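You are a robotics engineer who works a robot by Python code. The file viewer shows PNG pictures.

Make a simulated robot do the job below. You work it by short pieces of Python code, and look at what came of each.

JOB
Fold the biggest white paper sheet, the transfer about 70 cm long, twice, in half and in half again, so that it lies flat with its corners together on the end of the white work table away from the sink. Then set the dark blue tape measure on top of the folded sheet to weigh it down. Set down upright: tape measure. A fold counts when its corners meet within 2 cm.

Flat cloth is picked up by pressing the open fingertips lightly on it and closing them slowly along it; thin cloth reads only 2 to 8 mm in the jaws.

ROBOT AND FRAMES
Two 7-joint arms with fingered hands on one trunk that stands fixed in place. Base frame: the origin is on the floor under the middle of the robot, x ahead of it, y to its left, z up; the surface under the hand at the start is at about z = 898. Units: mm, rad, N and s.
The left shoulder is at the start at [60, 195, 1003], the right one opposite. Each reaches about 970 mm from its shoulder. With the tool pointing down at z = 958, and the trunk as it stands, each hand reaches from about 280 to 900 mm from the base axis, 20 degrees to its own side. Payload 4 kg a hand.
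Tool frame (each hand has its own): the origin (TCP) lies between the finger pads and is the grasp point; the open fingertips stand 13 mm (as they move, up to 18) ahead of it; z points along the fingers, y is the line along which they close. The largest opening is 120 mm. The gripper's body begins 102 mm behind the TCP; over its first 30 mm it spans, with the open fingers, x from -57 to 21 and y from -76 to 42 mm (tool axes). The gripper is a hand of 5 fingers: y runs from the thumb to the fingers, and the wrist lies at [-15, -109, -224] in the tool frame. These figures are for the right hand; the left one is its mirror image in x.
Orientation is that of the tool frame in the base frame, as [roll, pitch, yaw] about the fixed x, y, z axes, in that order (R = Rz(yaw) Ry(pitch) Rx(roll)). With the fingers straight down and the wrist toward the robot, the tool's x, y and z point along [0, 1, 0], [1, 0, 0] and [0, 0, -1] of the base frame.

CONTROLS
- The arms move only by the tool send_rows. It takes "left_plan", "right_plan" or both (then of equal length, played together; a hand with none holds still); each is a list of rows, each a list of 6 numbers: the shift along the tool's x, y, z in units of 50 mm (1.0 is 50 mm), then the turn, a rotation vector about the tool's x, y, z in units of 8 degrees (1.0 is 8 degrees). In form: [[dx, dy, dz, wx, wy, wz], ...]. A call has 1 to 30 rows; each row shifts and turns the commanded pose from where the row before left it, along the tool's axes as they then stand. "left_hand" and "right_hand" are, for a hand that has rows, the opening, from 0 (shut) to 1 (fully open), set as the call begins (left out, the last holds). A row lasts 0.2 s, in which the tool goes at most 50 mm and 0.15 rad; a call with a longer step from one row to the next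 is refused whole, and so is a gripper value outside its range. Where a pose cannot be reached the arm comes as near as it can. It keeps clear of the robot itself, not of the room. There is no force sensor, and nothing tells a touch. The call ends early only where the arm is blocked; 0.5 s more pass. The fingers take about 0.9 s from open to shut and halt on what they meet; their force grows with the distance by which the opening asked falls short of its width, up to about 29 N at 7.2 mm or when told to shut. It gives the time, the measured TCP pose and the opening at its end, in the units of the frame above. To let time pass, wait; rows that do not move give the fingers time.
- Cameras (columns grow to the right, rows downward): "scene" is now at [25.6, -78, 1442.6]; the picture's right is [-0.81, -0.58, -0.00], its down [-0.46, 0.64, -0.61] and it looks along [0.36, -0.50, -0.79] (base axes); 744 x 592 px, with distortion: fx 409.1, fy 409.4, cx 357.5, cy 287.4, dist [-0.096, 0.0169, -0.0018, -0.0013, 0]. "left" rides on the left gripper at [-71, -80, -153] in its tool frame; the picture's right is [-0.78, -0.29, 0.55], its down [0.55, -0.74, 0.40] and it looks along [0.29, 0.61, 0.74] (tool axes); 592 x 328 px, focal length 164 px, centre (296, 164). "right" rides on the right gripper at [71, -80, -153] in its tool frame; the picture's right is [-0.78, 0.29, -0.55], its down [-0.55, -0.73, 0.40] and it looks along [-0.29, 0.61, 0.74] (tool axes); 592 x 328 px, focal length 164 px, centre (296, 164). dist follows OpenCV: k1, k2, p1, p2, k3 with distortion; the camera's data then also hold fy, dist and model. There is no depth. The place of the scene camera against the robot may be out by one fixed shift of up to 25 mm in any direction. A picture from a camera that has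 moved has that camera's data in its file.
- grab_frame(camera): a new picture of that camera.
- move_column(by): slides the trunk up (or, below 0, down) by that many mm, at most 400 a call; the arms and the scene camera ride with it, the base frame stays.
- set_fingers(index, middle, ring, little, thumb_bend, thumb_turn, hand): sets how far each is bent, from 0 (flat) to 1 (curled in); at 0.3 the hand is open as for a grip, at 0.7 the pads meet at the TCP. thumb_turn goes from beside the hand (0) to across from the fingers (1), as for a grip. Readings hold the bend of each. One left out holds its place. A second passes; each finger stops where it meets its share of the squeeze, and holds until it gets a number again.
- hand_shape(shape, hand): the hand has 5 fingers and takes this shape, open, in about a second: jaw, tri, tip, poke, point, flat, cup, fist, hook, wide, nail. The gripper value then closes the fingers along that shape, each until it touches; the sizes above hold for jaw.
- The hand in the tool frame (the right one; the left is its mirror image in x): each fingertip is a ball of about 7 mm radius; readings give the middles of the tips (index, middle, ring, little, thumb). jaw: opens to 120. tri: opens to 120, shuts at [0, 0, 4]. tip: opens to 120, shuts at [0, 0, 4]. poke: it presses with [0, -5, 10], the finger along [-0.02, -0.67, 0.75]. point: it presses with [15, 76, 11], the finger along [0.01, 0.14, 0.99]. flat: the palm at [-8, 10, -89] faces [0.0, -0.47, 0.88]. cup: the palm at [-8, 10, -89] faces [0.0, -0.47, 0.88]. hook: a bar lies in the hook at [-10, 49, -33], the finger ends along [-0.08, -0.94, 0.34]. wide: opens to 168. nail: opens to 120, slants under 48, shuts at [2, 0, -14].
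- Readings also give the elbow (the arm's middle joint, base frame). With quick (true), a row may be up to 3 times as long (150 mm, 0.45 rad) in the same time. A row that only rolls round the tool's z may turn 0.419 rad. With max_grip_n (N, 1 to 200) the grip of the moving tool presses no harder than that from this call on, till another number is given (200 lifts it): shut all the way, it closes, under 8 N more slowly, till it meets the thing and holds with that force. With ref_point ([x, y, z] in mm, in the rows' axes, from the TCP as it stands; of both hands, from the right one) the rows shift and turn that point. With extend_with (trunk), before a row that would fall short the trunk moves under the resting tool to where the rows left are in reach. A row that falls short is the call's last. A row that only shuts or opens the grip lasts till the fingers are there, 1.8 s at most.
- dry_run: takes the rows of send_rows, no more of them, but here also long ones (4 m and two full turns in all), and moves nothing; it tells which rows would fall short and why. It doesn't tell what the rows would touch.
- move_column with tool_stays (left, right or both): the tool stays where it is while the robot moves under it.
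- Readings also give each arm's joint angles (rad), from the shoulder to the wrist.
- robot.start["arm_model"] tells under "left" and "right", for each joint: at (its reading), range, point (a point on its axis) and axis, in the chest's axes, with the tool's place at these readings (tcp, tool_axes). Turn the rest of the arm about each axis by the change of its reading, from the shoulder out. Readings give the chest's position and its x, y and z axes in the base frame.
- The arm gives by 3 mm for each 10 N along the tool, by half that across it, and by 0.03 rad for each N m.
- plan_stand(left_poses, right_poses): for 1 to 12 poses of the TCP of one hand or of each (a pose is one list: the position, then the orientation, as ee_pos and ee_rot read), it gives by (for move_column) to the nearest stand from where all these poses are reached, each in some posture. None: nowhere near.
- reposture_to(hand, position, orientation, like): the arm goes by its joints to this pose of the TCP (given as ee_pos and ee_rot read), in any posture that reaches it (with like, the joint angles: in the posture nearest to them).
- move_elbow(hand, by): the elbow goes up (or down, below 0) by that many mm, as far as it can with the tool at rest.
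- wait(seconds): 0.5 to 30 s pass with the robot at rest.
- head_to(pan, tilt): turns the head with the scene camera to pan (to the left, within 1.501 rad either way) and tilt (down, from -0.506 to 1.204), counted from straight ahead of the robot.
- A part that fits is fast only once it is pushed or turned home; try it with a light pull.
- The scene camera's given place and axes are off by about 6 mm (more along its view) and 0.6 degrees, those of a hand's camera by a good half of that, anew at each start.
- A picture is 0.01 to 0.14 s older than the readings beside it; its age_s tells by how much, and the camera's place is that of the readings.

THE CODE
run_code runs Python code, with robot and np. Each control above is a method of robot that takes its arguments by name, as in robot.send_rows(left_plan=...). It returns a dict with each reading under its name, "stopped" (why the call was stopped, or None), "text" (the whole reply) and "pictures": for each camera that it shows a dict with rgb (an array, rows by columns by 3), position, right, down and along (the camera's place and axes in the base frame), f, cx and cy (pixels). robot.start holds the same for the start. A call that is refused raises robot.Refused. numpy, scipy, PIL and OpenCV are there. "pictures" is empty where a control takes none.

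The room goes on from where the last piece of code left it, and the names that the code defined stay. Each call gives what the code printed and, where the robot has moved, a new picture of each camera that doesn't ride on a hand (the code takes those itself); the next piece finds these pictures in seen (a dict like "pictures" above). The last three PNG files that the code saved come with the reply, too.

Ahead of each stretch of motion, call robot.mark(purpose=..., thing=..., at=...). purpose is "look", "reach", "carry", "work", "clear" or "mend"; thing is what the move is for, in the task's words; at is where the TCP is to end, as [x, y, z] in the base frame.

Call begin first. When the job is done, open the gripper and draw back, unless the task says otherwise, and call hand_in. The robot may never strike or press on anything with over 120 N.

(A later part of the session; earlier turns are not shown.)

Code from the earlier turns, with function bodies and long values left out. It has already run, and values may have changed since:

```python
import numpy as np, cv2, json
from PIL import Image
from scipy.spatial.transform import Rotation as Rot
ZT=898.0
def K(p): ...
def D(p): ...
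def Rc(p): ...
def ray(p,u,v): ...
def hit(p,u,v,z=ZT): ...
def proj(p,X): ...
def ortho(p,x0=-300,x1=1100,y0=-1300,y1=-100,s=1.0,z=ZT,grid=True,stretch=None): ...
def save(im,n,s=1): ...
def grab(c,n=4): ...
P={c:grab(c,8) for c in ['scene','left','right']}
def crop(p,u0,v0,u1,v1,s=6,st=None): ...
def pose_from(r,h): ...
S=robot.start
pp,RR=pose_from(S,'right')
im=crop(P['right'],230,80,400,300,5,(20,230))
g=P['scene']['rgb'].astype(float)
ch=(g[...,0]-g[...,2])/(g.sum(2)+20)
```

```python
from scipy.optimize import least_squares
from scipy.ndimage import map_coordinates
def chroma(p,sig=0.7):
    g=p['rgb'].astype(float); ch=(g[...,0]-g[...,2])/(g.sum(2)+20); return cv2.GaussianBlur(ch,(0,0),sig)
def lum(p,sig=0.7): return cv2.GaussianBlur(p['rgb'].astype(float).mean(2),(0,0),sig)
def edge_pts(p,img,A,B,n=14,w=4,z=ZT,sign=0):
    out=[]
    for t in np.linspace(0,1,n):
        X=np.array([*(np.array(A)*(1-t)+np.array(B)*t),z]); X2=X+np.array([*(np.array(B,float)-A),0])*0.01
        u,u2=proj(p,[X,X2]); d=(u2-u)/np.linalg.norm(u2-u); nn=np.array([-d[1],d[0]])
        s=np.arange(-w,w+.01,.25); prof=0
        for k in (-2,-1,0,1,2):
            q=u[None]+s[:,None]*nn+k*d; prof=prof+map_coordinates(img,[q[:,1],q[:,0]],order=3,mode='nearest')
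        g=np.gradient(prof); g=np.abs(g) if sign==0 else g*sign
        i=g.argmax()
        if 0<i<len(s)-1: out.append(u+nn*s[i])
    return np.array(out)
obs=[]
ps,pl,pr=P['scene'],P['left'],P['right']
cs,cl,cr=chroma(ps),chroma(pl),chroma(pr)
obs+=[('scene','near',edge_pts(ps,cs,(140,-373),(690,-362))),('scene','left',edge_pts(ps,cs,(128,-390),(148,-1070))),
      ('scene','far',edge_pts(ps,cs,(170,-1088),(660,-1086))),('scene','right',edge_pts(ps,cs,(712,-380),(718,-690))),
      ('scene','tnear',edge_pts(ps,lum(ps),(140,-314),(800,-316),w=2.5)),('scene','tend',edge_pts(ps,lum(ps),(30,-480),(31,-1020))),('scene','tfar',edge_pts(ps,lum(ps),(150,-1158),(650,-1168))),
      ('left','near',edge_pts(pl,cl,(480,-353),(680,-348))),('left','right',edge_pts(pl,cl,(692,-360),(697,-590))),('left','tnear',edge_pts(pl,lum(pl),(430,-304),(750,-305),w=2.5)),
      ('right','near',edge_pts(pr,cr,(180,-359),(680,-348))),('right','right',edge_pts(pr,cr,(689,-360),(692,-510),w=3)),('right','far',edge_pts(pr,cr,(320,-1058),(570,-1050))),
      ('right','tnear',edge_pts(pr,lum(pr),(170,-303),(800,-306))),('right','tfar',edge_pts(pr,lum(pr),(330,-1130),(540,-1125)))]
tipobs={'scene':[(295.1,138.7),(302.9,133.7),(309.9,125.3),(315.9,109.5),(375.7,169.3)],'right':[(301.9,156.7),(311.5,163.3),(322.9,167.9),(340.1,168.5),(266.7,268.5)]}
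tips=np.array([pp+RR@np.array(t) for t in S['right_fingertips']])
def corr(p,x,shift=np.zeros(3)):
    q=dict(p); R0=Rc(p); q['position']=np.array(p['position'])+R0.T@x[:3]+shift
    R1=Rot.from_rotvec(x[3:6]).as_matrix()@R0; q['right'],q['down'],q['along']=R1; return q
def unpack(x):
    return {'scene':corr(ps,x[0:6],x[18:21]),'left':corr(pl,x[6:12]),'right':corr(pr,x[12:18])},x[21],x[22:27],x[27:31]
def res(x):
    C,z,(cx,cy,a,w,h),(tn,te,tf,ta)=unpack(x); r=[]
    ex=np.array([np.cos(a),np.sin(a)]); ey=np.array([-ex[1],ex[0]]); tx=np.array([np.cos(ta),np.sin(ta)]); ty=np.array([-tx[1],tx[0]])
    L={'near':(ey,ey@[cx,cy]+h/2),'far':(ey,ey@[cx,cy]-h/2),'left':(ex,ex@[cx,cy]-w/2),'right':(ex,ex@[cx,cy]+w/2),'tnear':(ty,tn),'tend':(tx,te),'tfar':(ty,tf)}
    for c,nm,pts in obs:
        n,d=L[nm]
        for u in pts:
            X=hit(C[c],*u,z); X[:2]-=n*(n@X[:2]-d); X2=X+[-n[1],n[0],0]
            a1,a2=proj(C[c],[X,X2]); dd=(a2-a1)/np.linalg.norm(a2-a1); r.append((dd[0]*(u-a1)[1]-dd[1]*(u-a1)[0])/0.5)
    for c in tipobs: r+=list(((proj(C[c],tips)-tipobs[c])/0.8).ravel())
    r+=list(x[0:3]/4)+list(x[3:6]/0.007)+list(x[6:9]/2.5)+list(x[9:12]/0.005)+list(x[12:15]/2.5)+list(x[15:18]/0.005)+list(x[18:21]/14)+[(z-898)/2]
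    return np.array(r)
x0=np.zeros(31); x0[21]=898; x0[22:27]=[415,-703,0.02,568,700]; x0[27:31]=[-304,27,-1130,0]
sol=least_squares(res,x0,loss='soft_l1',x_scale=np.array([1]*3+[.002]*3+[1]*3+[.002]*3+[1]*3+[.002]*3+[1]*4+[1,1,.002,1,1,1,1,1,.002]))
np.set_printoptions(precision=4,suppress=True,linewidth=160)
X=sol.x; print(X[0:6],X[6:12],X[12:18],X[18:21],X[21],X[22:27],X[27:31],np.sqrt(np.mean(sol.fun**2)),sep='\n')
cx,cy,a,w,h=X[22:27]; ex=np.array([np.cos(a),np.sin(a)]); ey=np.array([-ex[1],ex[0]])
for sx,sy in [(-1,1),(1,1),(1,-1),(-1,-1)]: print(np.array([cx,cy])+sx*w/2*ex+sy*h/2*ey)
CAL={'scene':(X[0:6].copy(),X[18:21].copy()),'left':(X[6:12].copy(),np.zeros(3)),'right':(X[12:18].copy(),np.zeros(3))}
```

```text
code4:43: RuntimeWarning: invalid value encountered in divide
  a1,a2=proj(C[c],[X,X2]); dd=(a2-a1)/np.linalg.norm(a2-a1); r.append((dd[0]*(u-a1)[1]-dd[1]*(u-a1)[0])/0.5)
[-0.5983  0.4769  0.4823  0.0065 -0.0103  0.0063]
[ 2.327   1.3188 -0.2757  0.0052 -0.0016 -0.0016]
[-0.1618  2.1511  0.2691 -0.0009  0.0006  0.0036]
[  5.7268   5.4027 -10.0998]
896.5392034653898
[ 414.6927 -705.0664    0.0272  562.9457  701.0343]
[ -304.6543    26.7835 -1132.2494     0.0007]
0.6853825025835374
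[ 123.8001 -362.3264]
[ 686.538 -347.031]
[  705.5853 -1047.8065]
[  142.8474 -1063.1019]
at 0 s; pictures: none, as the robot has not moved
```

```python
ZT=897.0
def cal(p,c):
    q=corr(p,*CAL[c]); q['name']=c; return q
def G(c,n=3): return cal(grab(c,n),c)
AM=S['arm_model']
def fk(h,q,full=False):
    m=AM[h]; Rr=np.eye(3); t=np.zeros(3); pts=[]
    for i in range(7):
        pt=np.array(m['point'][i]); ax=np.array(m['axis'][i]); ax=ax/np.linalg.norm(ax)
        pts.append(Rr@pt+t)
        Ri=Rot.from_rotvec(ax*(q[i]-m['at'][i])).as_matrix()
        t=Rr@(pt-Ri@pt)+t; Rr=Rr@Ri
    p=Rr@np.array(m['tcp'])+t; Rt=Rr@np.array(m['tool_axes']).T
    return (p,Rt,np.array(pts)) if full else (p,Rt)
def ik(h,p,Rt,q0,cz=1003.7):
    rg=np.array(AM[h]['range']); pc=np.array(p,float)-[0.5,-1,cz]
    def f(q):
        a,b=fk(h,q); return np.r_[a-pc,300*Rot.from_matrix(b@Rt.T).as_rotvec(),0.3*(q-q0)]
    s=least_squares(f,np.clip(q0,rg[:,0]+1e-3,rg[:,1]-1e-3),bounds=(rg[:,0],rg[:,1]),max_nfev=60)
    return s.x,np.linalg.norm(s.fun[:6])
R0=np.array([[0,1,0],[1,0,0],[0,0,-1.]]).T
def ori(yaw,tilt=0,lean=0):
    # yaw: heading of tool y (deg); tilt>0: fingers point outward (toward +y tool); lean>0: fingers point toward -x tool
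    return Rot.from_euler('z',yaw,degrees=True).as_matrix()@R0@Rot.from_euler('x',-tilt,degrees=True).as_matrix()@Rot.from_euler('y',-lean,degrees=True).as_matrix()
print(ori(-90,30))
q0=np.array(S['right_joint angles'])
for cz in (1003.7,1100,1165):
  print('cz',cz)
  for nm,p,o in [('press',(304,-638,910),ori(-90)),('press end',(190,-553,910),ori(-90)),('near pinch0',(280,-285,900),ori(-90,0)),('near pinch30',(280,-285,900),ori(-90,30)),('near pinch45',(280,-285,900),ori(-90,45)),
      ('far place',(290,-970,915),ori(-90,0)),('far place2',(330,-970,915),ori(-90,5)),('left pinch',(5,-800,900),ori(0,30)),('right place',(560,-790,915),ori(0,0,10)),('tape',(870,-600,950),ori(-27,30))]:
    q,e=ik('right',p,o,q0,cz); print(nm,q.round(2),round(e,1),(fk('right',q,True)[2][3]+[0,0,cz]).round())
```

```text
[[ 1.     0.     0.   ]
 [ 0.    -0.866 -0.5  ]
 [ 0.     0.5   -0.866]]
cz 1003.7
press [ 2.25 -0.31  1.29  2.25 -1.05  0.34  1.62] 0.0 [ 149. -259. 1341.]
press end [ 2.09 -0.67  0.96  2.44  0.25  0.21  0.37] 0.0 [ 187. -143. 1331.]
near pinch0 [ 1.51 -1.47  1.35  2.57  0.61  0.85  0.89] 4.1 [  75.  121. 1167.]
near pinch30 [ 1.34 -1.47  1.88  2.57  0.06  0.87  1.84] 31.6 [  14.  127. 1148.]
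near pinch45 [ 1.43 -1.16  1.8   2.53  2.48 -1.04 -0.86] 0.0 [  50.   70. 1241.]
far place [ 1.11  0.86 -0.03  0.46 -0.44  0.93  0.54] 0.0 [ 186. -508. 1105.]
far place2 [ 0.98  0.83 -0.25  0.59 -0.39  0.78  0.66] 0.0 [ 210. -493. 1119.]
left pinch [-0.66 -1.08 -1.51  0.89 -0.06  1.51 -1.55] 0.0 [-162. -457. 1088.]
right place [ 0.9   0.82  0.34  0.55 -0.14  1.   -0.92] 0.0 [ 245. -467. 1132.]
tape [ 0.22  1.09 -0.44  0.56 -0.17  0.23  0.26] 0.0 [ 376. -320. 1100.]
cz 1100
press [-0.3   0.77 -1.45  2.03  0.61  0.17  0.26] 0.0 [ 307. -243. 1349.]
press end [ 1.64 -0.16  0.52  2.37  1.55 -0.32 -1.22] 0.1 [  80. -292. 1440.]
near pinch0 [ 1.68 -1.47  1.7   2.57  0.87  0.63  0.92] 17.7 [ 135.  120. 1248.]
near pinch30 [ 1.7  -1.09  1.98  2.55  2.47 -0.76 -0.66] 0.0 [ 136.   49. 1348.]
near pinch45 [ 1.7  -1.33  2.14  2.46  2.56 -0.91 -0.59] 0.0 [ 135.  104. 1278.]
far place [ 1.05  0.92 -0.28  0.64 -0.25  0.7   0.57] 0.0 [ 200. -508. 1184.]
far place2 [ 0.93  0.93 -0.43  0.71 -0.26  0.58  0.7 ] 0.0 [ 227. -493. 1186.]
left pinch [-0.7  -1.29 -1.42  0.93 -0.29  1.46 -1.58] 0.1 [-174. -459. 1115.]
right place [ 0.94  0.88  0.3   0.7  -0.07  0.8  -0.99] 0.0 [ 241. -478. 1207.]
tape [ 0.23  1.23 -0.58  0.57  0.08  0.1   0.16] 0.0 [ 388. -314. 1152.]
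cz 1165
press [ 0.8   0.3  -0.18  1.95  1.6  -0.46 -1.2 ] 0.0 [ 151. -403. 1436.]
press end [ 0.8   0.1  -0.23  2.39  1.07 -0.51 -0.68] 0.0 [ 102. -365. 1473.]
near pinch0 [ 1.8  -1.47  1.95  2.57  1.08  0.42  0.89] 8.5 [ 174.  113. 1301.]
near pinch30 [ 1.88 -1.26  2.19  2.48  2.48 -0.65 -0.48] 0.0 [ 193.   75. 1354.]
near pinch45 [ 1.96 -1.39  2.39  2.34  2.44 -0.94 -0.29] 0.0 [ 217.   91. 1307.]
far place [ 1.06  1.01 -0.32  0.64 -0.22  0.6   0.6 ] 0.0 [ 205. -512. 1215.]
far place2 [ 0.95  1.03 -0.46  0.7  -0.26  0.49  0.75] 0.0 [ 233. -498. 1216.]
left pinch [-0.78 -1.32 -1.59  0.83 -0.21  1.45 -1.72] 0.0 [-157. -474. 1158.]
right place [ 1.07  0.97  0.56  0.78 -0.35  0.68 -0.91] 0.0 [ 226. -497. 1239.]
tape [ 0.27  1.36 -0.62  0.48  0.14  0.05  0.17] 0.0 [ 392. -316. 1168.]
at 0 s; pictures: none, as the robot has not moved
```

```python
from scipy.spatial.transform import Slerp
CMD={h:pose_from(S,h) for h in ('left','right')}
LAST=S
def rows_of(start,poses):
    p,Rr=start; rows=[]
    for p2,R2 in poses:
        p2=np.array(p2,float)
        rows.append([*(Rr.T@(p2-p)/50),*(Rot.from_matrix(Rr.T@R2).as_rotvec()/np.radians(8))]); p,Rr=p2,R2
    return [[float(v) for v in r] for r in rows]
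def seg(a,b,step=45,ang=0.135,n=None):
    (p,Ra),(p2,Rb)=a,b; p=np.array(p,float); p2=np.array(p2,float)
    rv=Rot.from_matrix(Ra.T@Rb).as_rotvec()
    if n is None: n=max(1,int(np.ceil(max(np.linalg.norm(p2-p)/step,np.linalg.norm(rv)/ang))))
    return [(p+(p2-p)*k/n,Ra@Rot.from_rotvec(rv*k/n).as_matrix()) for k in range(1,n+1)]
def path(h,wps,start=None):
    cur=start or CMD[h]; out=[]
    for w in wps:
        out+=seg(cur,w[:2],*(w[2:] if len(w)>2 else ())); cur=out[-1]
    return out
def dry(h,wps):
    r=robot.dry_run(**{h+'_plan':rows_of(CMD[h],[w[:2] for w in wps])}); print(r['text']); return r
def show(r,h):
    print(h,'t',r['clock'],'pos',r[h+'_ee_pos'],'cmd',CMD[h][0].round(1),'rot err',np.degrees(Rot.from_matrix(CMD[h][1].T@pose_from(r,h)[1]).as_rotvec()).round(2),'w',r[h+'_width'],'stopped',r['stopped'])
    print('  bend',r[h+'_bend'],'q',r[h+'_joint angles'],'elbow',r[h+'_elbow'],'chest z',r['chest position'][2])
    p,Rr=pose_from(r,h); print('  tips',[list((p+Rr@np.array(t)).round(1)) for t in np.array(r[h+'_fingertips']).tolist()].__repr__().replace('np.float64',''))
def go(h,poses,hand=None,quiet=False,**kw):
    global LAST
    for i in range(0,len(poses),30):
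        ch=poses[i:i+30]; a={h+'_plan':rows_of(CMD[h],ch)}
        if hand is not None and i==0: a[h+'_hand']=hand
        r=robot.send_rows(**a,**kw); LAST=r; CMD[h]=(np.array(ch[-1][0],float),ch[-1][1])
        if r['stopped']:
            print('STOPPED',r['text']); CMD[h]=pose_from(r,h); break
    if not quiet: show(r,h)
    return r
for tilt in (0,20,40):
  for lean in (-20,0,20,40):
    q,e=ik('right',(405,-285,900),ori(-90,tilt,lean),np.array([1.2,-0.5,0.5,2.2,0,0.6,0.6])); print(tilt,lean,q.round(2),round(e,1),(fk('right',q,True)[2][3]+[0,0,1003.7]).round())
dry('right',[((400,-480,960),ori(-80)),((410,-480,910),ori(-90)),((410,-395,910),ori(-90)),((405,-330,950),ori(-90,20)),((405,-285,900),ori(-90,35)),((408,-400,1060),ori(-90,20)),((414,-620,1150),ori(-90,0)),((420,-850,1040),ori(-90,0)),((424,-960,920),ori(-90,10))])
```

```text
0 -20 [ 1.56 -1.23  1.53  2.49  0.52  0.44  1.33] 0.0 [  94.   79. 1229.]
0 0 [ 1.68 -1.04  1.64  2.33  0.06  0.72  1.54] 0.0 [ 130.   27. 1273.]
0 20 [ 1.92 -0.79  1.92  2.15 -0.29  1.07  1.67] 0.0 [ 182.  -57. 1308.]
0 40 [ 2.11 -1.12  1.9   1.88 -0.05  1.32  1.22] 0.0 [ 256.    1. 1226.]
20 -20 [ 1.48 -1.47  1.77  2.57  0.13  0.38  1.89] 0.1 [  63.  128. 1153.]
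20 0 [ 1.64 -1.42  1.73  2.33  0.1   0.74  1.64] 0.0 [ 120.  116. 1167.]
20 20 [ 1.84 -1.47  1.73  2.08  0.1   1.06  1.41] 0.0 [ 187.  105. 1146.]
20 40 [ 2.04 -1.47  1.81  1.87 -0.    1.35  1.3 ] 0.0 [ 250.   76. 1132.]
40 -20 [ 1.49 -1.47  2.01  2.57 -0.52  0.61  2.62] 20.1 [  65.  132. 1145.]
40 0 [ 1.62 -1.47  1.95  2.38 -0.31  0.83  2.17] 0.0 [ 111.  128. 1145.]
40 20 [ 1.83 -1.47  1.95  2.12 -0.25  1.15  1.89] 0.0 [ 182.  110. 1139.]
40 40 [ 2.05 -1.47  1.99  1.9  -0.26  1.45  1.71] 0.0 [ 252.   78. 1126.]
every row is in reach
right fingertips at the last pose, as now bent (base frame): [[429.0, -1026.0, 928.0], [412.0, -1025.0, 928.0], [395.0, -1026.0, 933.0], [380.0, -1023.0, 951.0], [423.0, -893.0, 908.0]]
at 0 s; pictures: scene
```

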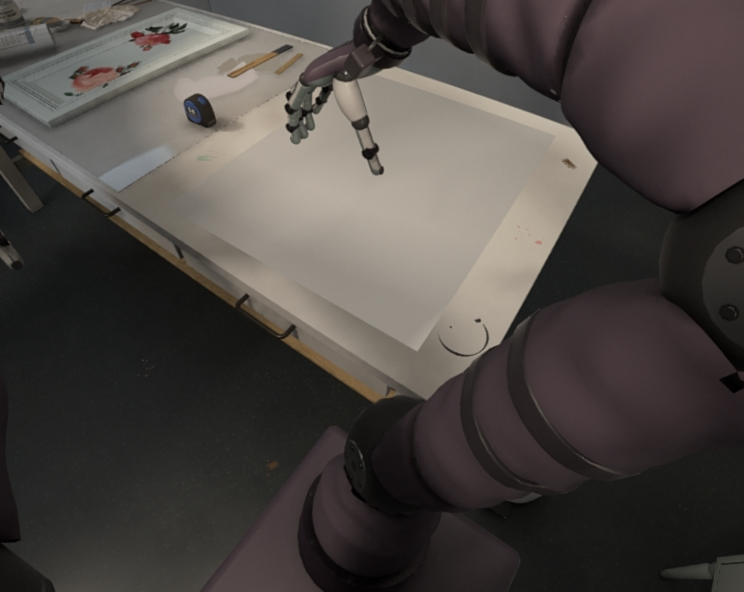

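```python
robot.mark(purpose="reach",thing="white paper sheet",at=[408,-480,906])
o=ori(-35,1.4)
r=go('right',path('right',[((400,-478,960),o),((408,-480,922),o,25)]))
p=G('right'); save(p['rgb'],'r.png',2)
```

```text
right t 2.0 pos [409.7, -478.9, 922.6] cmd [ 408. -480.  922.] rot err [ 0.16 -0.    0.17] w 119.6 stopped None
  bend [0.3, 0.3, 0.3, 0.3, 0.3, 0.97] q [1.562, -0.337, 0.998, 2.358, -0.363, 0.117, 0.389] elbow [92.2, -220.3, 1354.7] chest z 1003.7
  tips [[(468.2), (-512.5), (919.0)], [(458.5), (-525.9), (918.3)], [(449.6), (-541.4), (923.6)], [(441.1), (-553.1), (942.6)], [(354.6), (-440.2), (919.0)]]
at 2 s; pictures: scene, r.png
```

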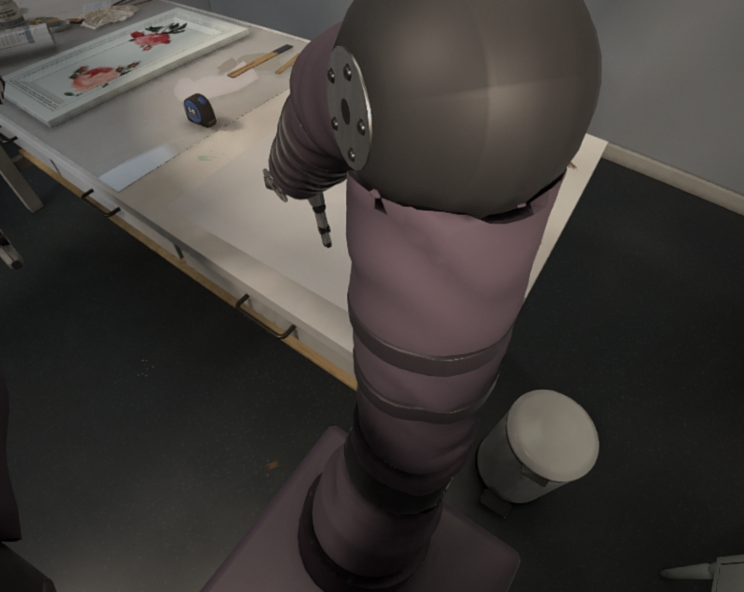

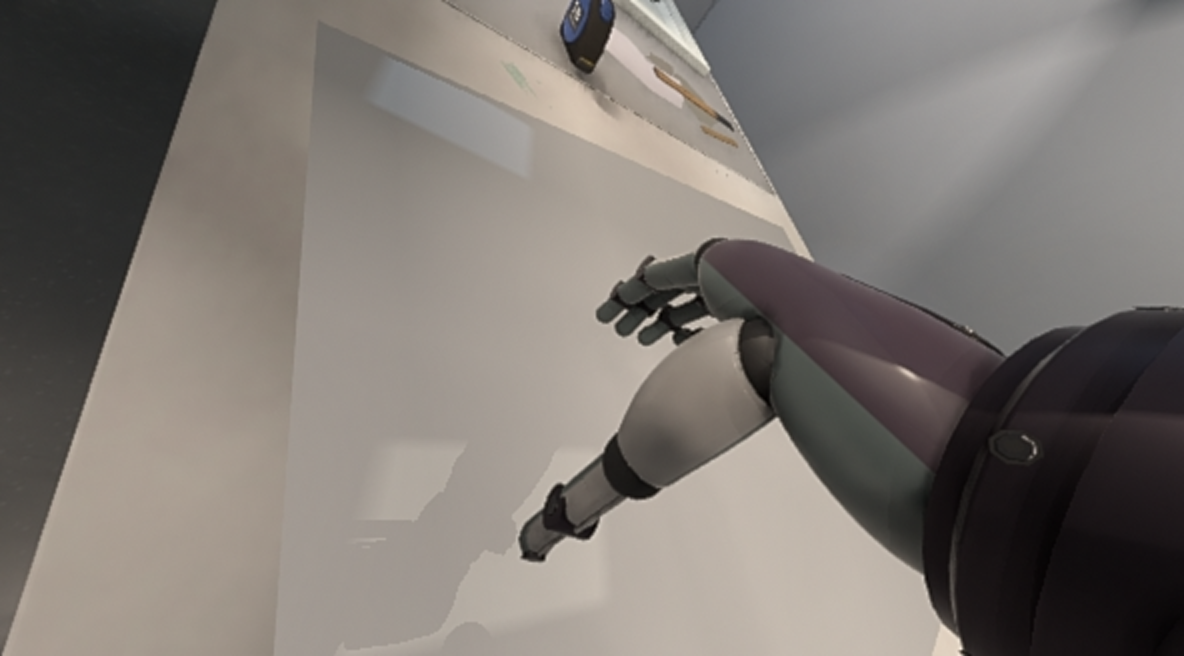

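```python
r=go('right',path('right',[((408,-480,911),o,11),((408,-480,906),o,3)]))
print(r['right_fingertips'])
```

```text
right t 3.0 pos [409.1, -480.0, 908.9] cmd [ 408. -480.  906.] rot err [-0.18 -0.12  0.22] w 119.5 stopped None
  bend [0.3, 0.31, 0.3, 0.3, 0.29, 0.97] q [1.676, -0.337, 1.096, 2.379, -0.38, 0.058, 0.414] elbow [106.9, -218.6, 1354.9] chest z 1003.9
  tips [[(467.6), (-513.7), (905.7)], [(457.4), (-527.2), (907.0)], [(448.9), (-542.5), (910.3)], [(440.3), (-554.1), (929.4)], [(354.7), (-440.5), (906.2)]]
[[6.2, 67.1, 5.0], [-10.7, 66.6, 3.8], [-28.1, 68.6, 0.5], [-42.6, 68.8, -18.5], [0.9, -67.3, 0.8]]
at 3 s; pictures: scene
```

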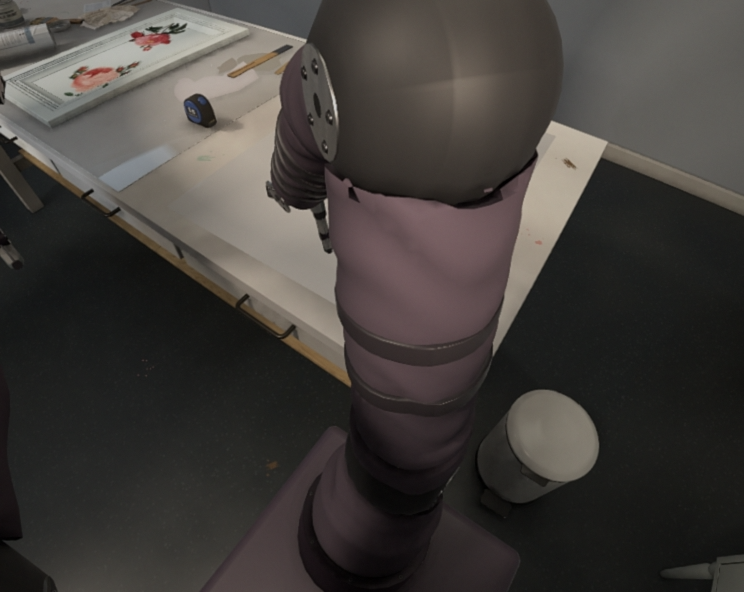

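```python
robot.mark(purpose="work",thing="white paper sheet",at=[408,-395,906.5])
r=go('right',path('right',[((408,-472,906.5),o,8),((408,-403,906.5),o,14),((408,-395,906.5),o,8)]))
p=G('right'); save(p['rgb'],'r.png',2)
pl=G('left'); save(pl['rgb'],'l.png',2)
save(ortho(pl,350,950,-650,-150,2,stretch=(40,230)),'ol.png')
```

```text
right t 5.1 pos [409.9, -394.7, 909.3] cmd [ 408.  -395.   906.5] rot err [-0.01 -0.23 -0.12] w 112.5 stopped None
  bend [0.3, 0.3, 0.3, 0.3, 0.35, 0.98] q [1.571, -0.527, 1.194, 2.505, -0.248, 0.054, 0.525] elbow [98.2, -145.9, 1351.0] chest z 1003.7
  tips [[(468.6), (-428.1), (905.9)], [(458.0), (-441.9), (905.8)], [(450.1), (-457.0), (910.6)], [(441.6), (-468.7), (929.7)], [(355.6), (-355.5), (906.2)]]
at 6 s; pictures: scene, r.png, l.png, ol.png
```

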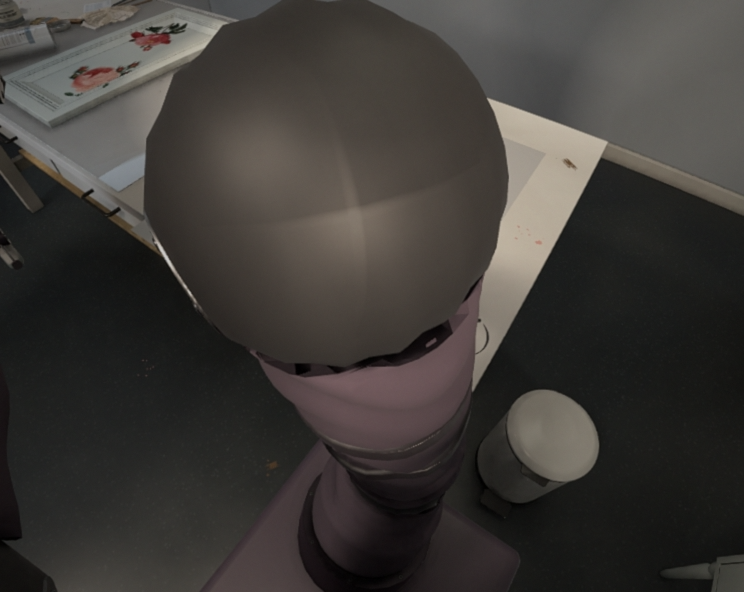

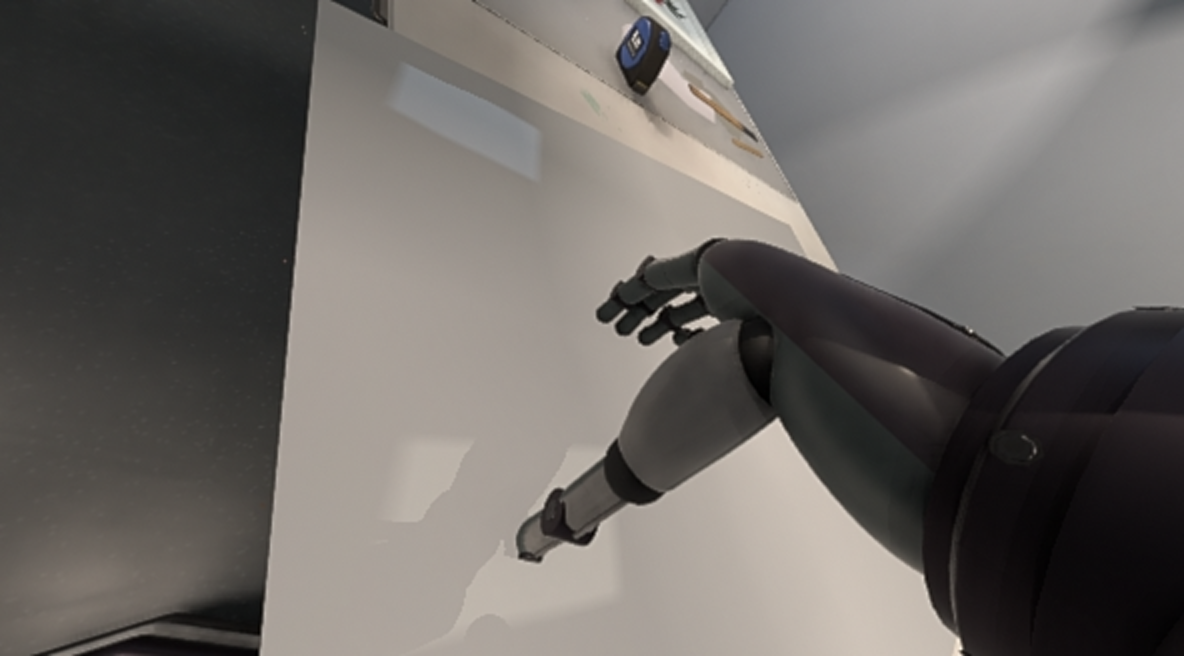

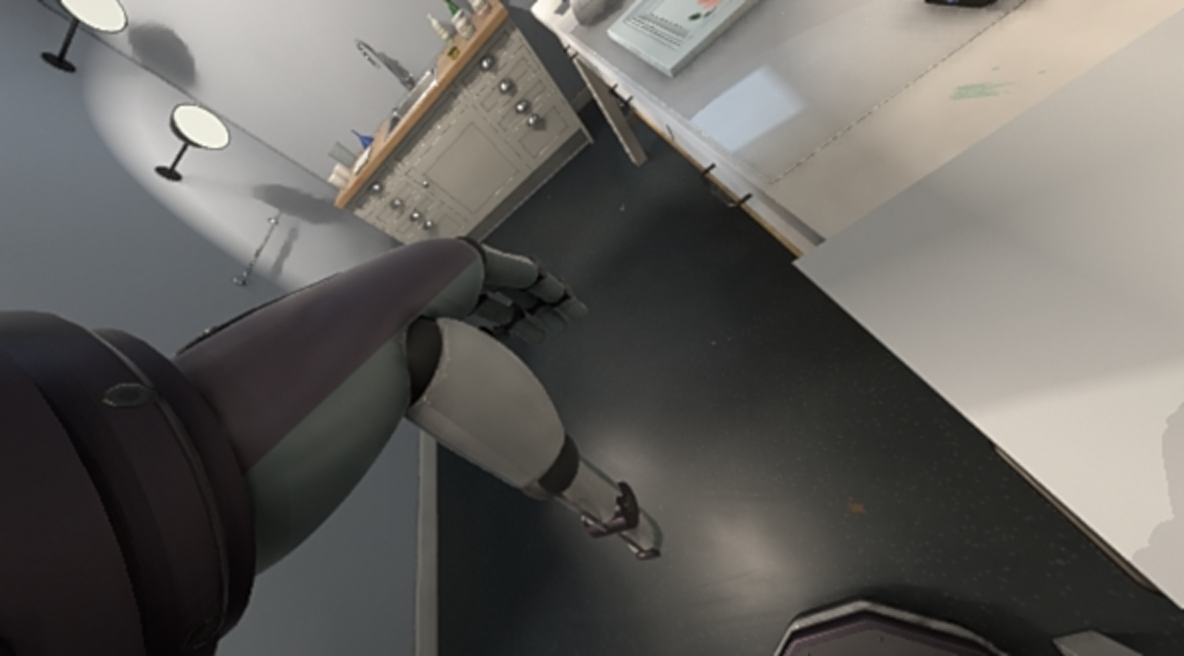

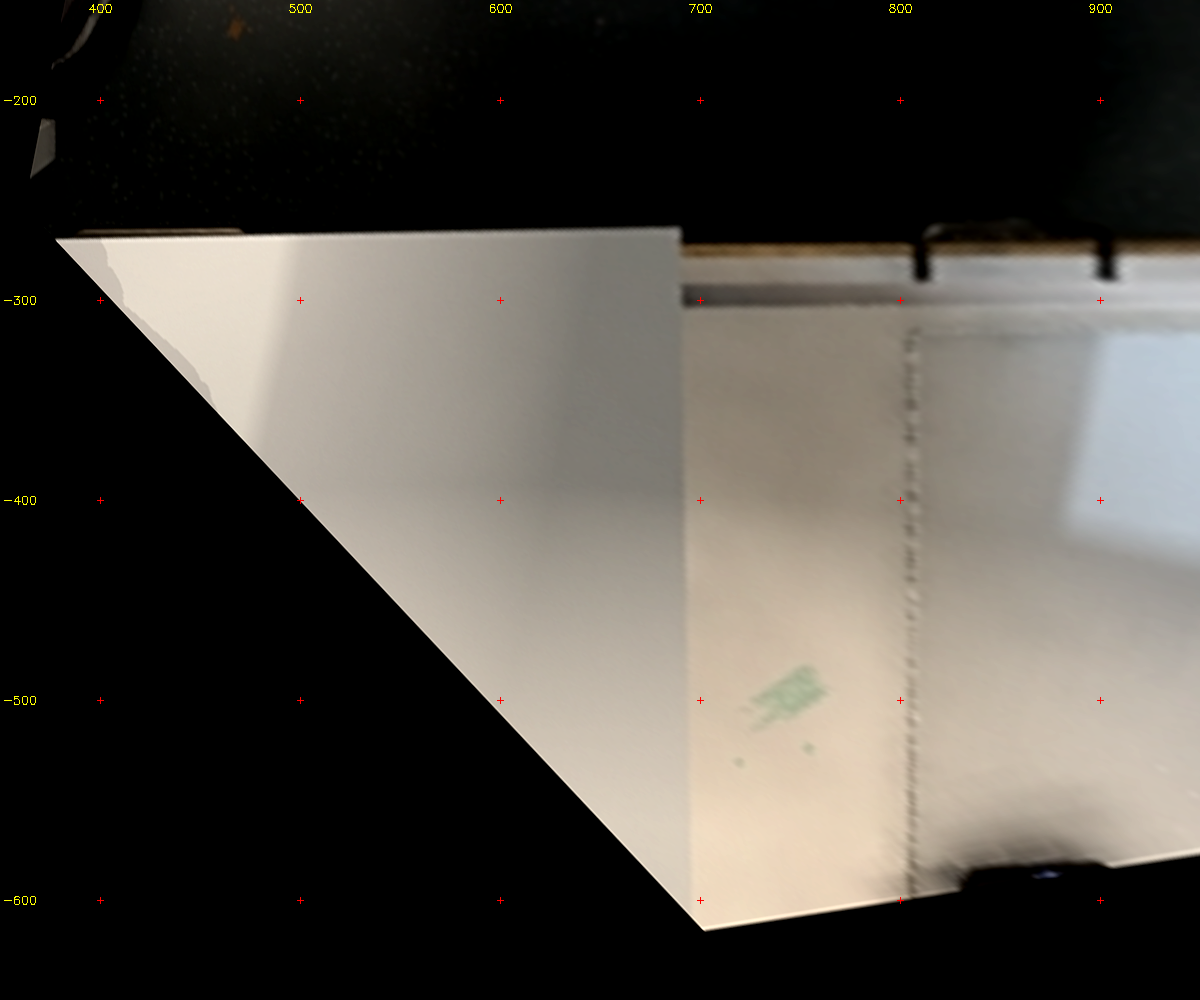

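```python
for cz in (1100,1160):
  q=np.array(LAST['right_joint angles']); print(cz)
  for nm,p,o_ in [('press',(260,-620,906),ori(-10,1.4)),('end',(115,-620,906),ori(-10,1.4)),('pinch',(8,-622,900),ori(0,50,20)),('a',(60,-622,1020),ori(0,30,20)),('b',(230,-620,1120),ori(0,0,20)),('c',(430,-618,1050),ori(0,-20,20)),('place',(540,-615,920),ori(0,-25,20))]:
    q,e=ik('right',p,o_,q,cz); print(nm,q.round(2),round(e,1),(fk('right',q,True)[2][[3,5]]+[0,0,cz]).round().tolist())
pr=G('right',6); pl=G('left',6); ps=G('scene',6)
def fitline(p,img,A,B,z=899,**k):
    u=edge_pts(p,img,A,B,z=z,**k); X=np.array([hit(p,*a,z)[:2] for a in u]); return X
for nm,X in [('near L',fitline(pl,lum(pl),(420,-268),(680,-264),n=5)),('right L',fitline(pl,chroma(pl),(691,-320),(694,-590),n=5)),('near R',fitline(pr,lum(pr),(330,-270),(600,-265),n=5,w=8)),('right R',fitline(pr,chroma(pr),(691,-320),(700,-900),n=5))]:
    print(nm,X.round(1).tolist())
print(hit(ps,545.5,153.5,899))
```

```text
1100
press [ 1.94  0.13  0.56  2.24 -1.94 -0.55  0.8 ] 0.0 [[50.0, -385.0, 1399.0], [145.0, -614.0, 1127.0]]
end [ 2.16  0.1   0.38  2.25 -2.08 -0.84  0.63] 0.0 [[31.0, -374.0, 1404.0], [-0.0, -614.0, 1127.0]]
pinch [ 2.25  0.64  0.01  2.04 -1.91 -1.81 -0.12] 0.0 [[-91.0, -458.0, 1282.0], [-227.0, -559.0, 955.0]]
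a [ 2.21  0.06  0.03  2.28 -1.89 -1.55  0.11] 0.0 [[24.0, -358.0, 1412.0], [-142.0, -559.0, 1152.0]]
b [ 2.19 -0.5   0.49  2.22 -1.99 -1.08  0.77] 0.0 [[156.0, -206.0, 1441.0], [121.0, -557.0, 1335.0]]
c [ 2.25 -0.21  1.25  1.9  -2.86 -0.55  1.78] 39.6 [[126.0, -288.0, 1435.0], [362.0, -526.0, 1296.0]]
place [ 2.25 -0.31  1.48  2.28 -1.9  -0.07  0.99] 165.4 [[154.0, -255.0, 1437.0], [378.0, -445.0, 1215.0]]
1160
press [ 1.92  0.29  0.59  2.25 -1.75 -0.42  0.54] 0.0 [[34.0, -428.0, 1425.0], [145.0, -614.0, 1127.0]]
end [ 2.14  0.26  0.4   2.25 -1.98 -0.71  0.48] 0.0 [[5.0, -412.0, 1434.0], [-0.0, -614.0, 1127.0]]
pinch [ 2.25  0.79  0.04  1.96 -1.91 -1.76 -0.18] 0.0 [[-114.0, -472.0, 1294.0], [-227.0, -559.0, 955.0]]
a [ 2.19  0.2   0.05  2.29 -1.86 -1.48 -0.02] 0.0 [[-1.0, -391.0, 1448.0], [-142.0, -559.0, 1152.0]]
b [ 2.09 -0.4   0.5   2.32 -1.91 -0.89  0.63] 0.0 [[128.0, -231.0, 1506.0], [121.0, -557.0, 1335.0]]
c [ 1.53  0.27  1.05  1.92 -1.01  0.66 -0.11] 0.0 [[96.0, -413.0, 1436.0], [401.0, -555.0, 1290.0]]
place [ 1.09  0.75  0.76  1.6  -1.39  0.83  0.13] 0.0 [[202.0, -481.0, 1309.0], [532.0, -552.0, 1161.0]]
near L [[419.9, -267.7], [486.6, -271.1], [551.5, -269.9], [616.0, -267.7], [681.4, -268.0]]
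right L [[691.6, -320.2], [691.7, -387.5], [690.8, -454.2], [690.7, -521.0], [690.6, -587.7]]
near R [[328.8, -271.9], [396.8, -270.7], [464.9, -269.7], [533.3, -269.6], [603.2, -270.9]]
right R [[690.3, -319.8], [685.6, -461.0], [685.8, -602.2], [677.7, -733.0]]
[ 137.8743 -972.3791  899.    ]
at 8 s; pictures: none, as the robot has not moved
```

```python
def dz(wps,d): return [((p[0],p[1],p[2]-d),o_) for p,o_ in wps]
for lean in (0,20):
  for t0 in (40,55):
    W=[((270,-615,960),ori(-15,1.4)),((260,-620,906),ori(-15,1.4)),((115,-620,906),ori(-15,1.4)),((30,-620,940),ori(0,25,lean/2)),((8,-622,900),ori(0,t0,lean)),((60,-622,1020),ori(0,30,lean)),((230,-620,1120),ori(0,0,lean)),((430,-618,1050),ori(0,-20,lean)),((540,-615,920),ori(0,-25,lean))]
    print(lean,t0); r=dry('right',dz(W,150))
print(r.keys())
```

```text
0 40
every row is in reach
right fingertips at the last pose, as now bent (base frame): [[599.0, -608.0, 739.0], [599.0, -625.0, 739.0], [602.0, -642.0, 743.0], [611.0, -657.0, 759.0], [481.0, -610.0, 797.0]]
0 55
every row is in reach
right fingertips at the last pose, as now bent (base frame): [[599.0, -608.0, 739.0], [599.0, -625.0, 739.0], [602.0, -642.0, 743.0], [611.0, -657.0, 759.0], [481.0, -610.0, 797.0]]
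20 40
every row is in reach
right fingertips at the last pose, as now bent (base frame): [[598.0, -610.0, 738.0], [601.0, -626.0, 743.0], [606.0, -640.0, 752.0], [616.0, -648.0, 772.0], [480.0, -611.0, 796.0]]
20 55
every row is in reach
right fingertips at the last pose, as now bent (base frame): [[598.0, -610.0, 738.0], [601.0, -626.0, 743.0], [606.0, -640.0, 752.0], [616.0, -648.0, 772.0], [480.0, -611.0, 796.0]]
dict_keys(['stopped', 'text', 'every row is in reach', 'right fingertips at the last pose, as now bent (base frame)', 'pictures'])
at 10 s; pictures: scene
```

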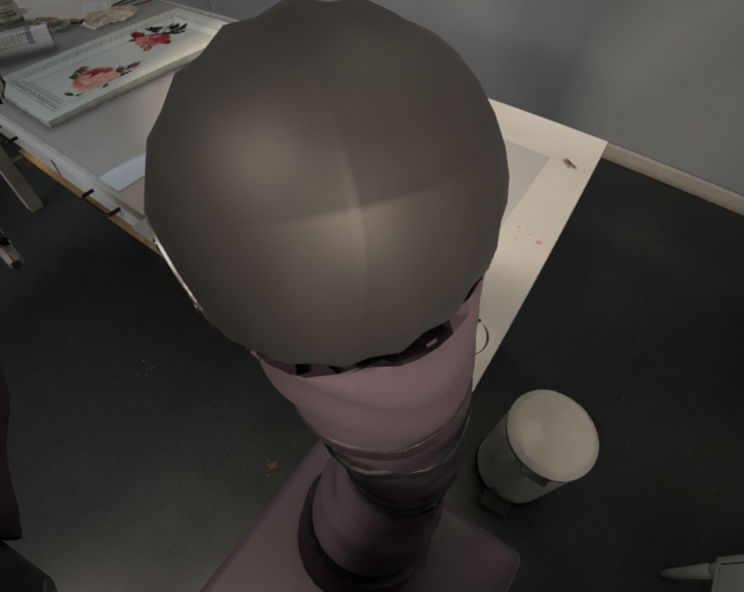

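```python
robot.mark(purpose="reach",thing="white paper sheet",at=[260,-620,906])
r=robot.move_column(by=150); LAST=r
for h in CMD: CMD[h]=(CMD[h][0]+[0,0,150],CMD[h][1])
show(r,'right'); show(r,'left')
pr=G('right',4); pl=G('left',4); ps=G('scene',4)
save(pr['rgb'],'r.png',2); save(pl['rgb'],'l.png',2)
save(np.hstack([ortho(q,-50,850,-1150,-200,0.8,z=899,stretch=(40,230)) for q in (pr,pl)]),'o.png')
```

```text
right t 12.7 pos [409.8, -393.7, 1054.9] cmd [ 408.  -395.  1056.5] rot err [ 0.16 -0.    0.05] w 113.1 stopped None
  bend [0.3, 0.3, 0.3, 0.3, 0.34, 0.97] q [1.567, -0.527, 1.192, 2.512, -0.271, 0.051, 0.552] elbow [94.4, -146.4, 1499.5] chest z 1149.9
  tips [[(468.4), (-427.2), (1051.3)], [(457.8), (-441.1), (1051.1)], [(449.8), (-456.1), (1055.9)], [(441.3), (-467.8), (1074.9)], [(355.6), (-354.3), (1052.1)]]
left t 12.7 pos [559.3, -81.2, 1264.2] cmd [ 558.8  -82.7 1264.3] rot err [-0.    0.11 -0.  ] w 119.9 stopped None
  bend [0.3, 0.3, 0.3, 0.3, 0.3, 0.97] q [-1.546, 0.806, -1.168, 1.449, 0.12, 0.913, 0.501] elbow [98.9, 25.4, 1459.9] chest z 1149.9
  tips [[(626.8), (-87.0), (1258.2)], [(626.6), (-69.9), (1259.3)], [(626.5), (-52.2), (1263.9)], [(628.1), (-38.1), (1282.2)], [(492.1), (-81.1), (1262.2)]]
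at 13 s; pictures: scene, r.png, l.png, o.png
```

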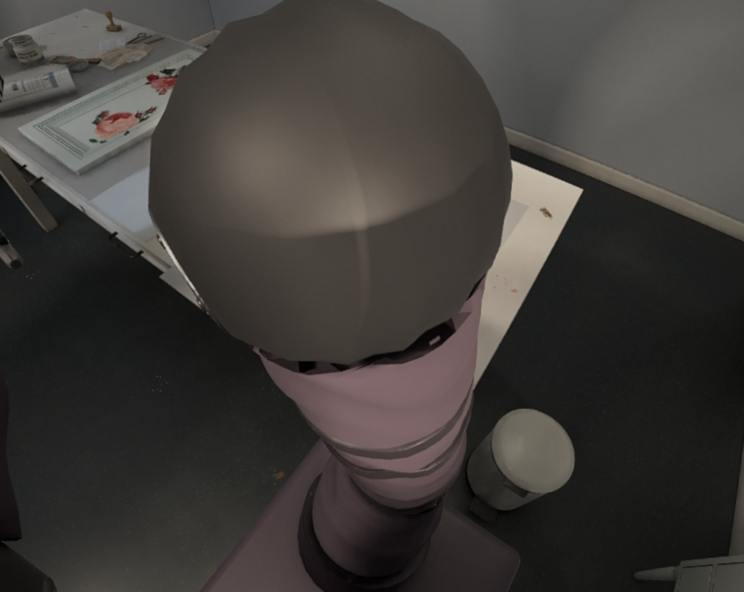

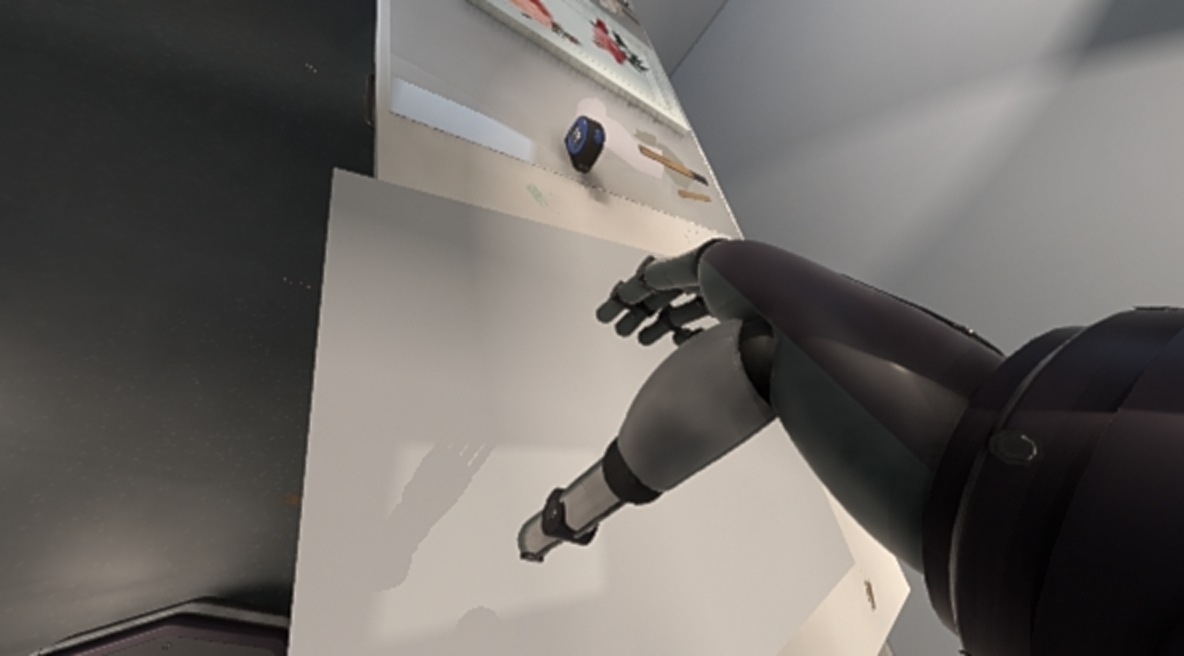

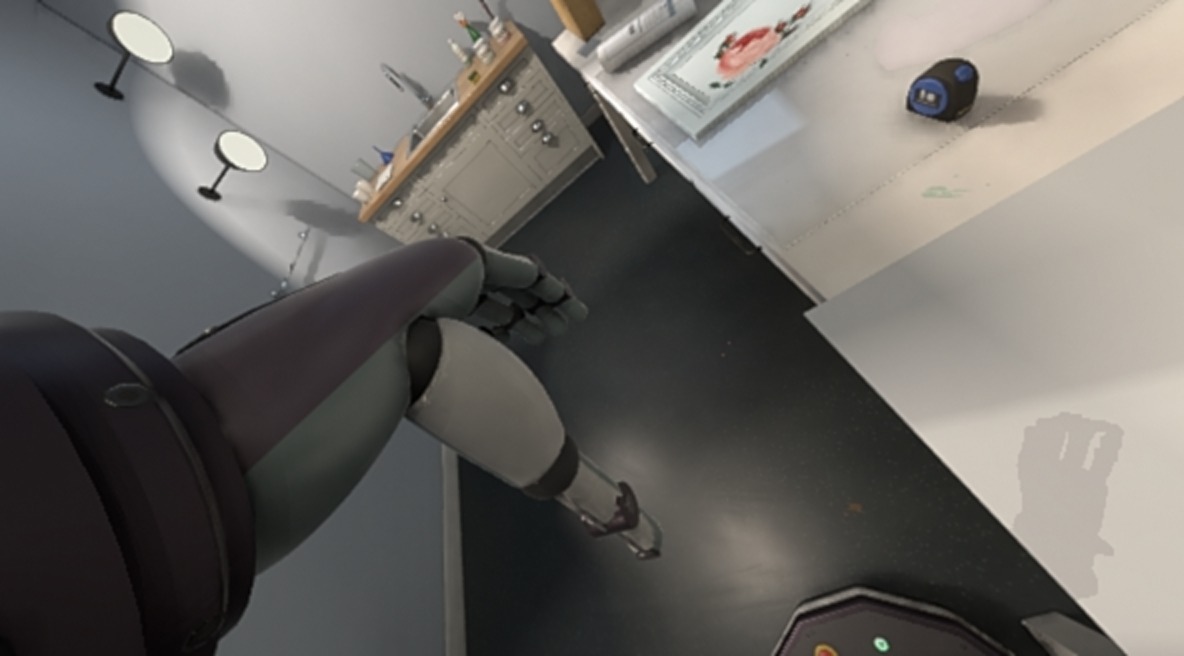

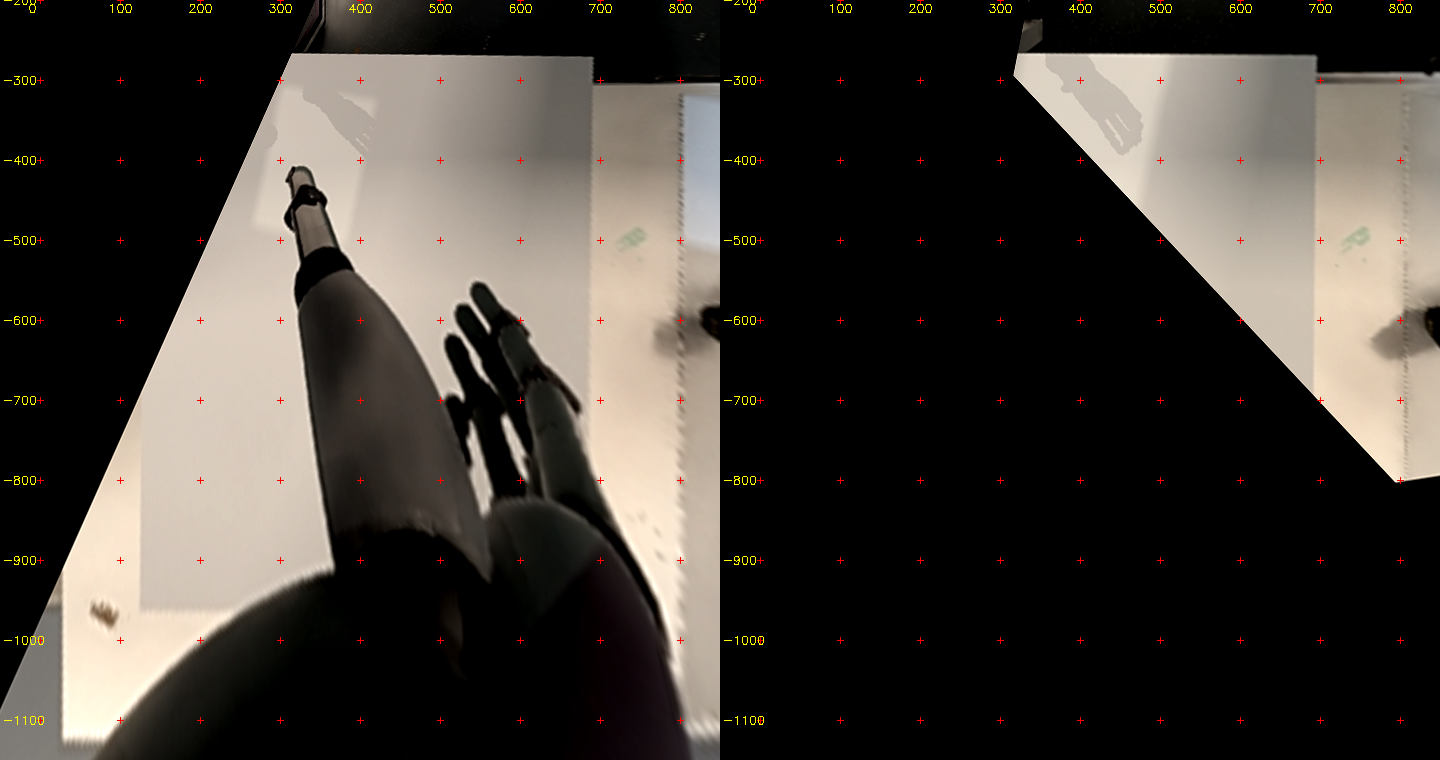

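```python
o=ori(-15,1.4)
go('right',path('right',[((290,-590,950),ori(-19,1.4)),((262,-618,918),o,30)]))
r=go('right',path('right',[((260,-618,910),o,9),((260,-618,907),o,3)]))
if abs(r['right_ee_pos'][2]-909)<2:
    robot.mark(purpose="work",thing="white paper sheet",at=[120,-618,907])
    r=go('right',path('right',[((252,-618,907),o,8),((128,-618,907),o,18),((120,-618,907),o,8),((120,-618,925),o,18)]))
pr=G('right',3); pl=G('left',3); ps=G('scene',3)
save(pr['rgb'],'r.png',2)
save(np.hstack([ortho(q,-100,700,-1150,-200,0.8,z=899,stretch=(40,230)) for q in (ps,pr,pl)]),'o.png')
```

```text
right t 17.8 pos [263.9, -614.1, 918.0] cmd [ 262. -618.  918.] rot err [-0.18 -0.12  0.05] w 113.1 stopped None
  bend [0.3, 0.3, 0.3, 0.3, 0.34, 0.97] q [1.482, 0.164, 0.152, 2.314, -1.55, -0.489, 0.522] elbow [72.9, -400.1, 1443.6] chest z 1152.6
  tips [[(330.4), (-625.6), (914.8)], [(325.2), (-642.2), (914.7)], [(322.8), (-659.1), (919.4)], [(318.8), (-672.9), (938.5)], [(198.9), (-596.5), (915.0)]]
right t 18.5 pos [261.3, -615.4, 909.7] cmd [ 260. -618.  907.] rot err [-0.18 -0.12  0.05] w 112.6 stopped None
  bend [0.3, 0.3, 0.3, 0.3, 0.34, 0.97] q [1.548, 0.19, 0.222, 2.314, -1.513, -0.475, 0.471] elbow [70.8, -408.9, 1437.0] chest z 1152.9
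  tips [[(327.8), (-626.9), (906.5)], [(322.6), (-643.5), (906.4)], [(320.2), (-660.4), (911.1)], [(316.2), (-674.2), (930.2)], [(197.0), (-596.9), (906.8)]]
right t 21.1 pos [120.9, -615.4, 924.7] cmd [ 120. -618.  925.] rot err [-0.18 -0.12  0.05] w 113.0 stopped None
  bend [0.3, 0.3, 0.3, 0.3, 0.3, 0.97] q [1.74, 0.131, -0.019, 2.328, -1.847, -0.773, 0.496] elbow [44.3, -391.2, 1447.5] chest z 1152.7
  tips [[(187.4), (-626.9), (921.5)], [(182.2), (-643.5), (921.4)], [(179.8), (-660.4), (926.1)], [(175.8), (-674.2), (945.2)], [(57.0), (-597.9), (920.5)]]
at 21 s; pictures: scene, r.png, o.png
```

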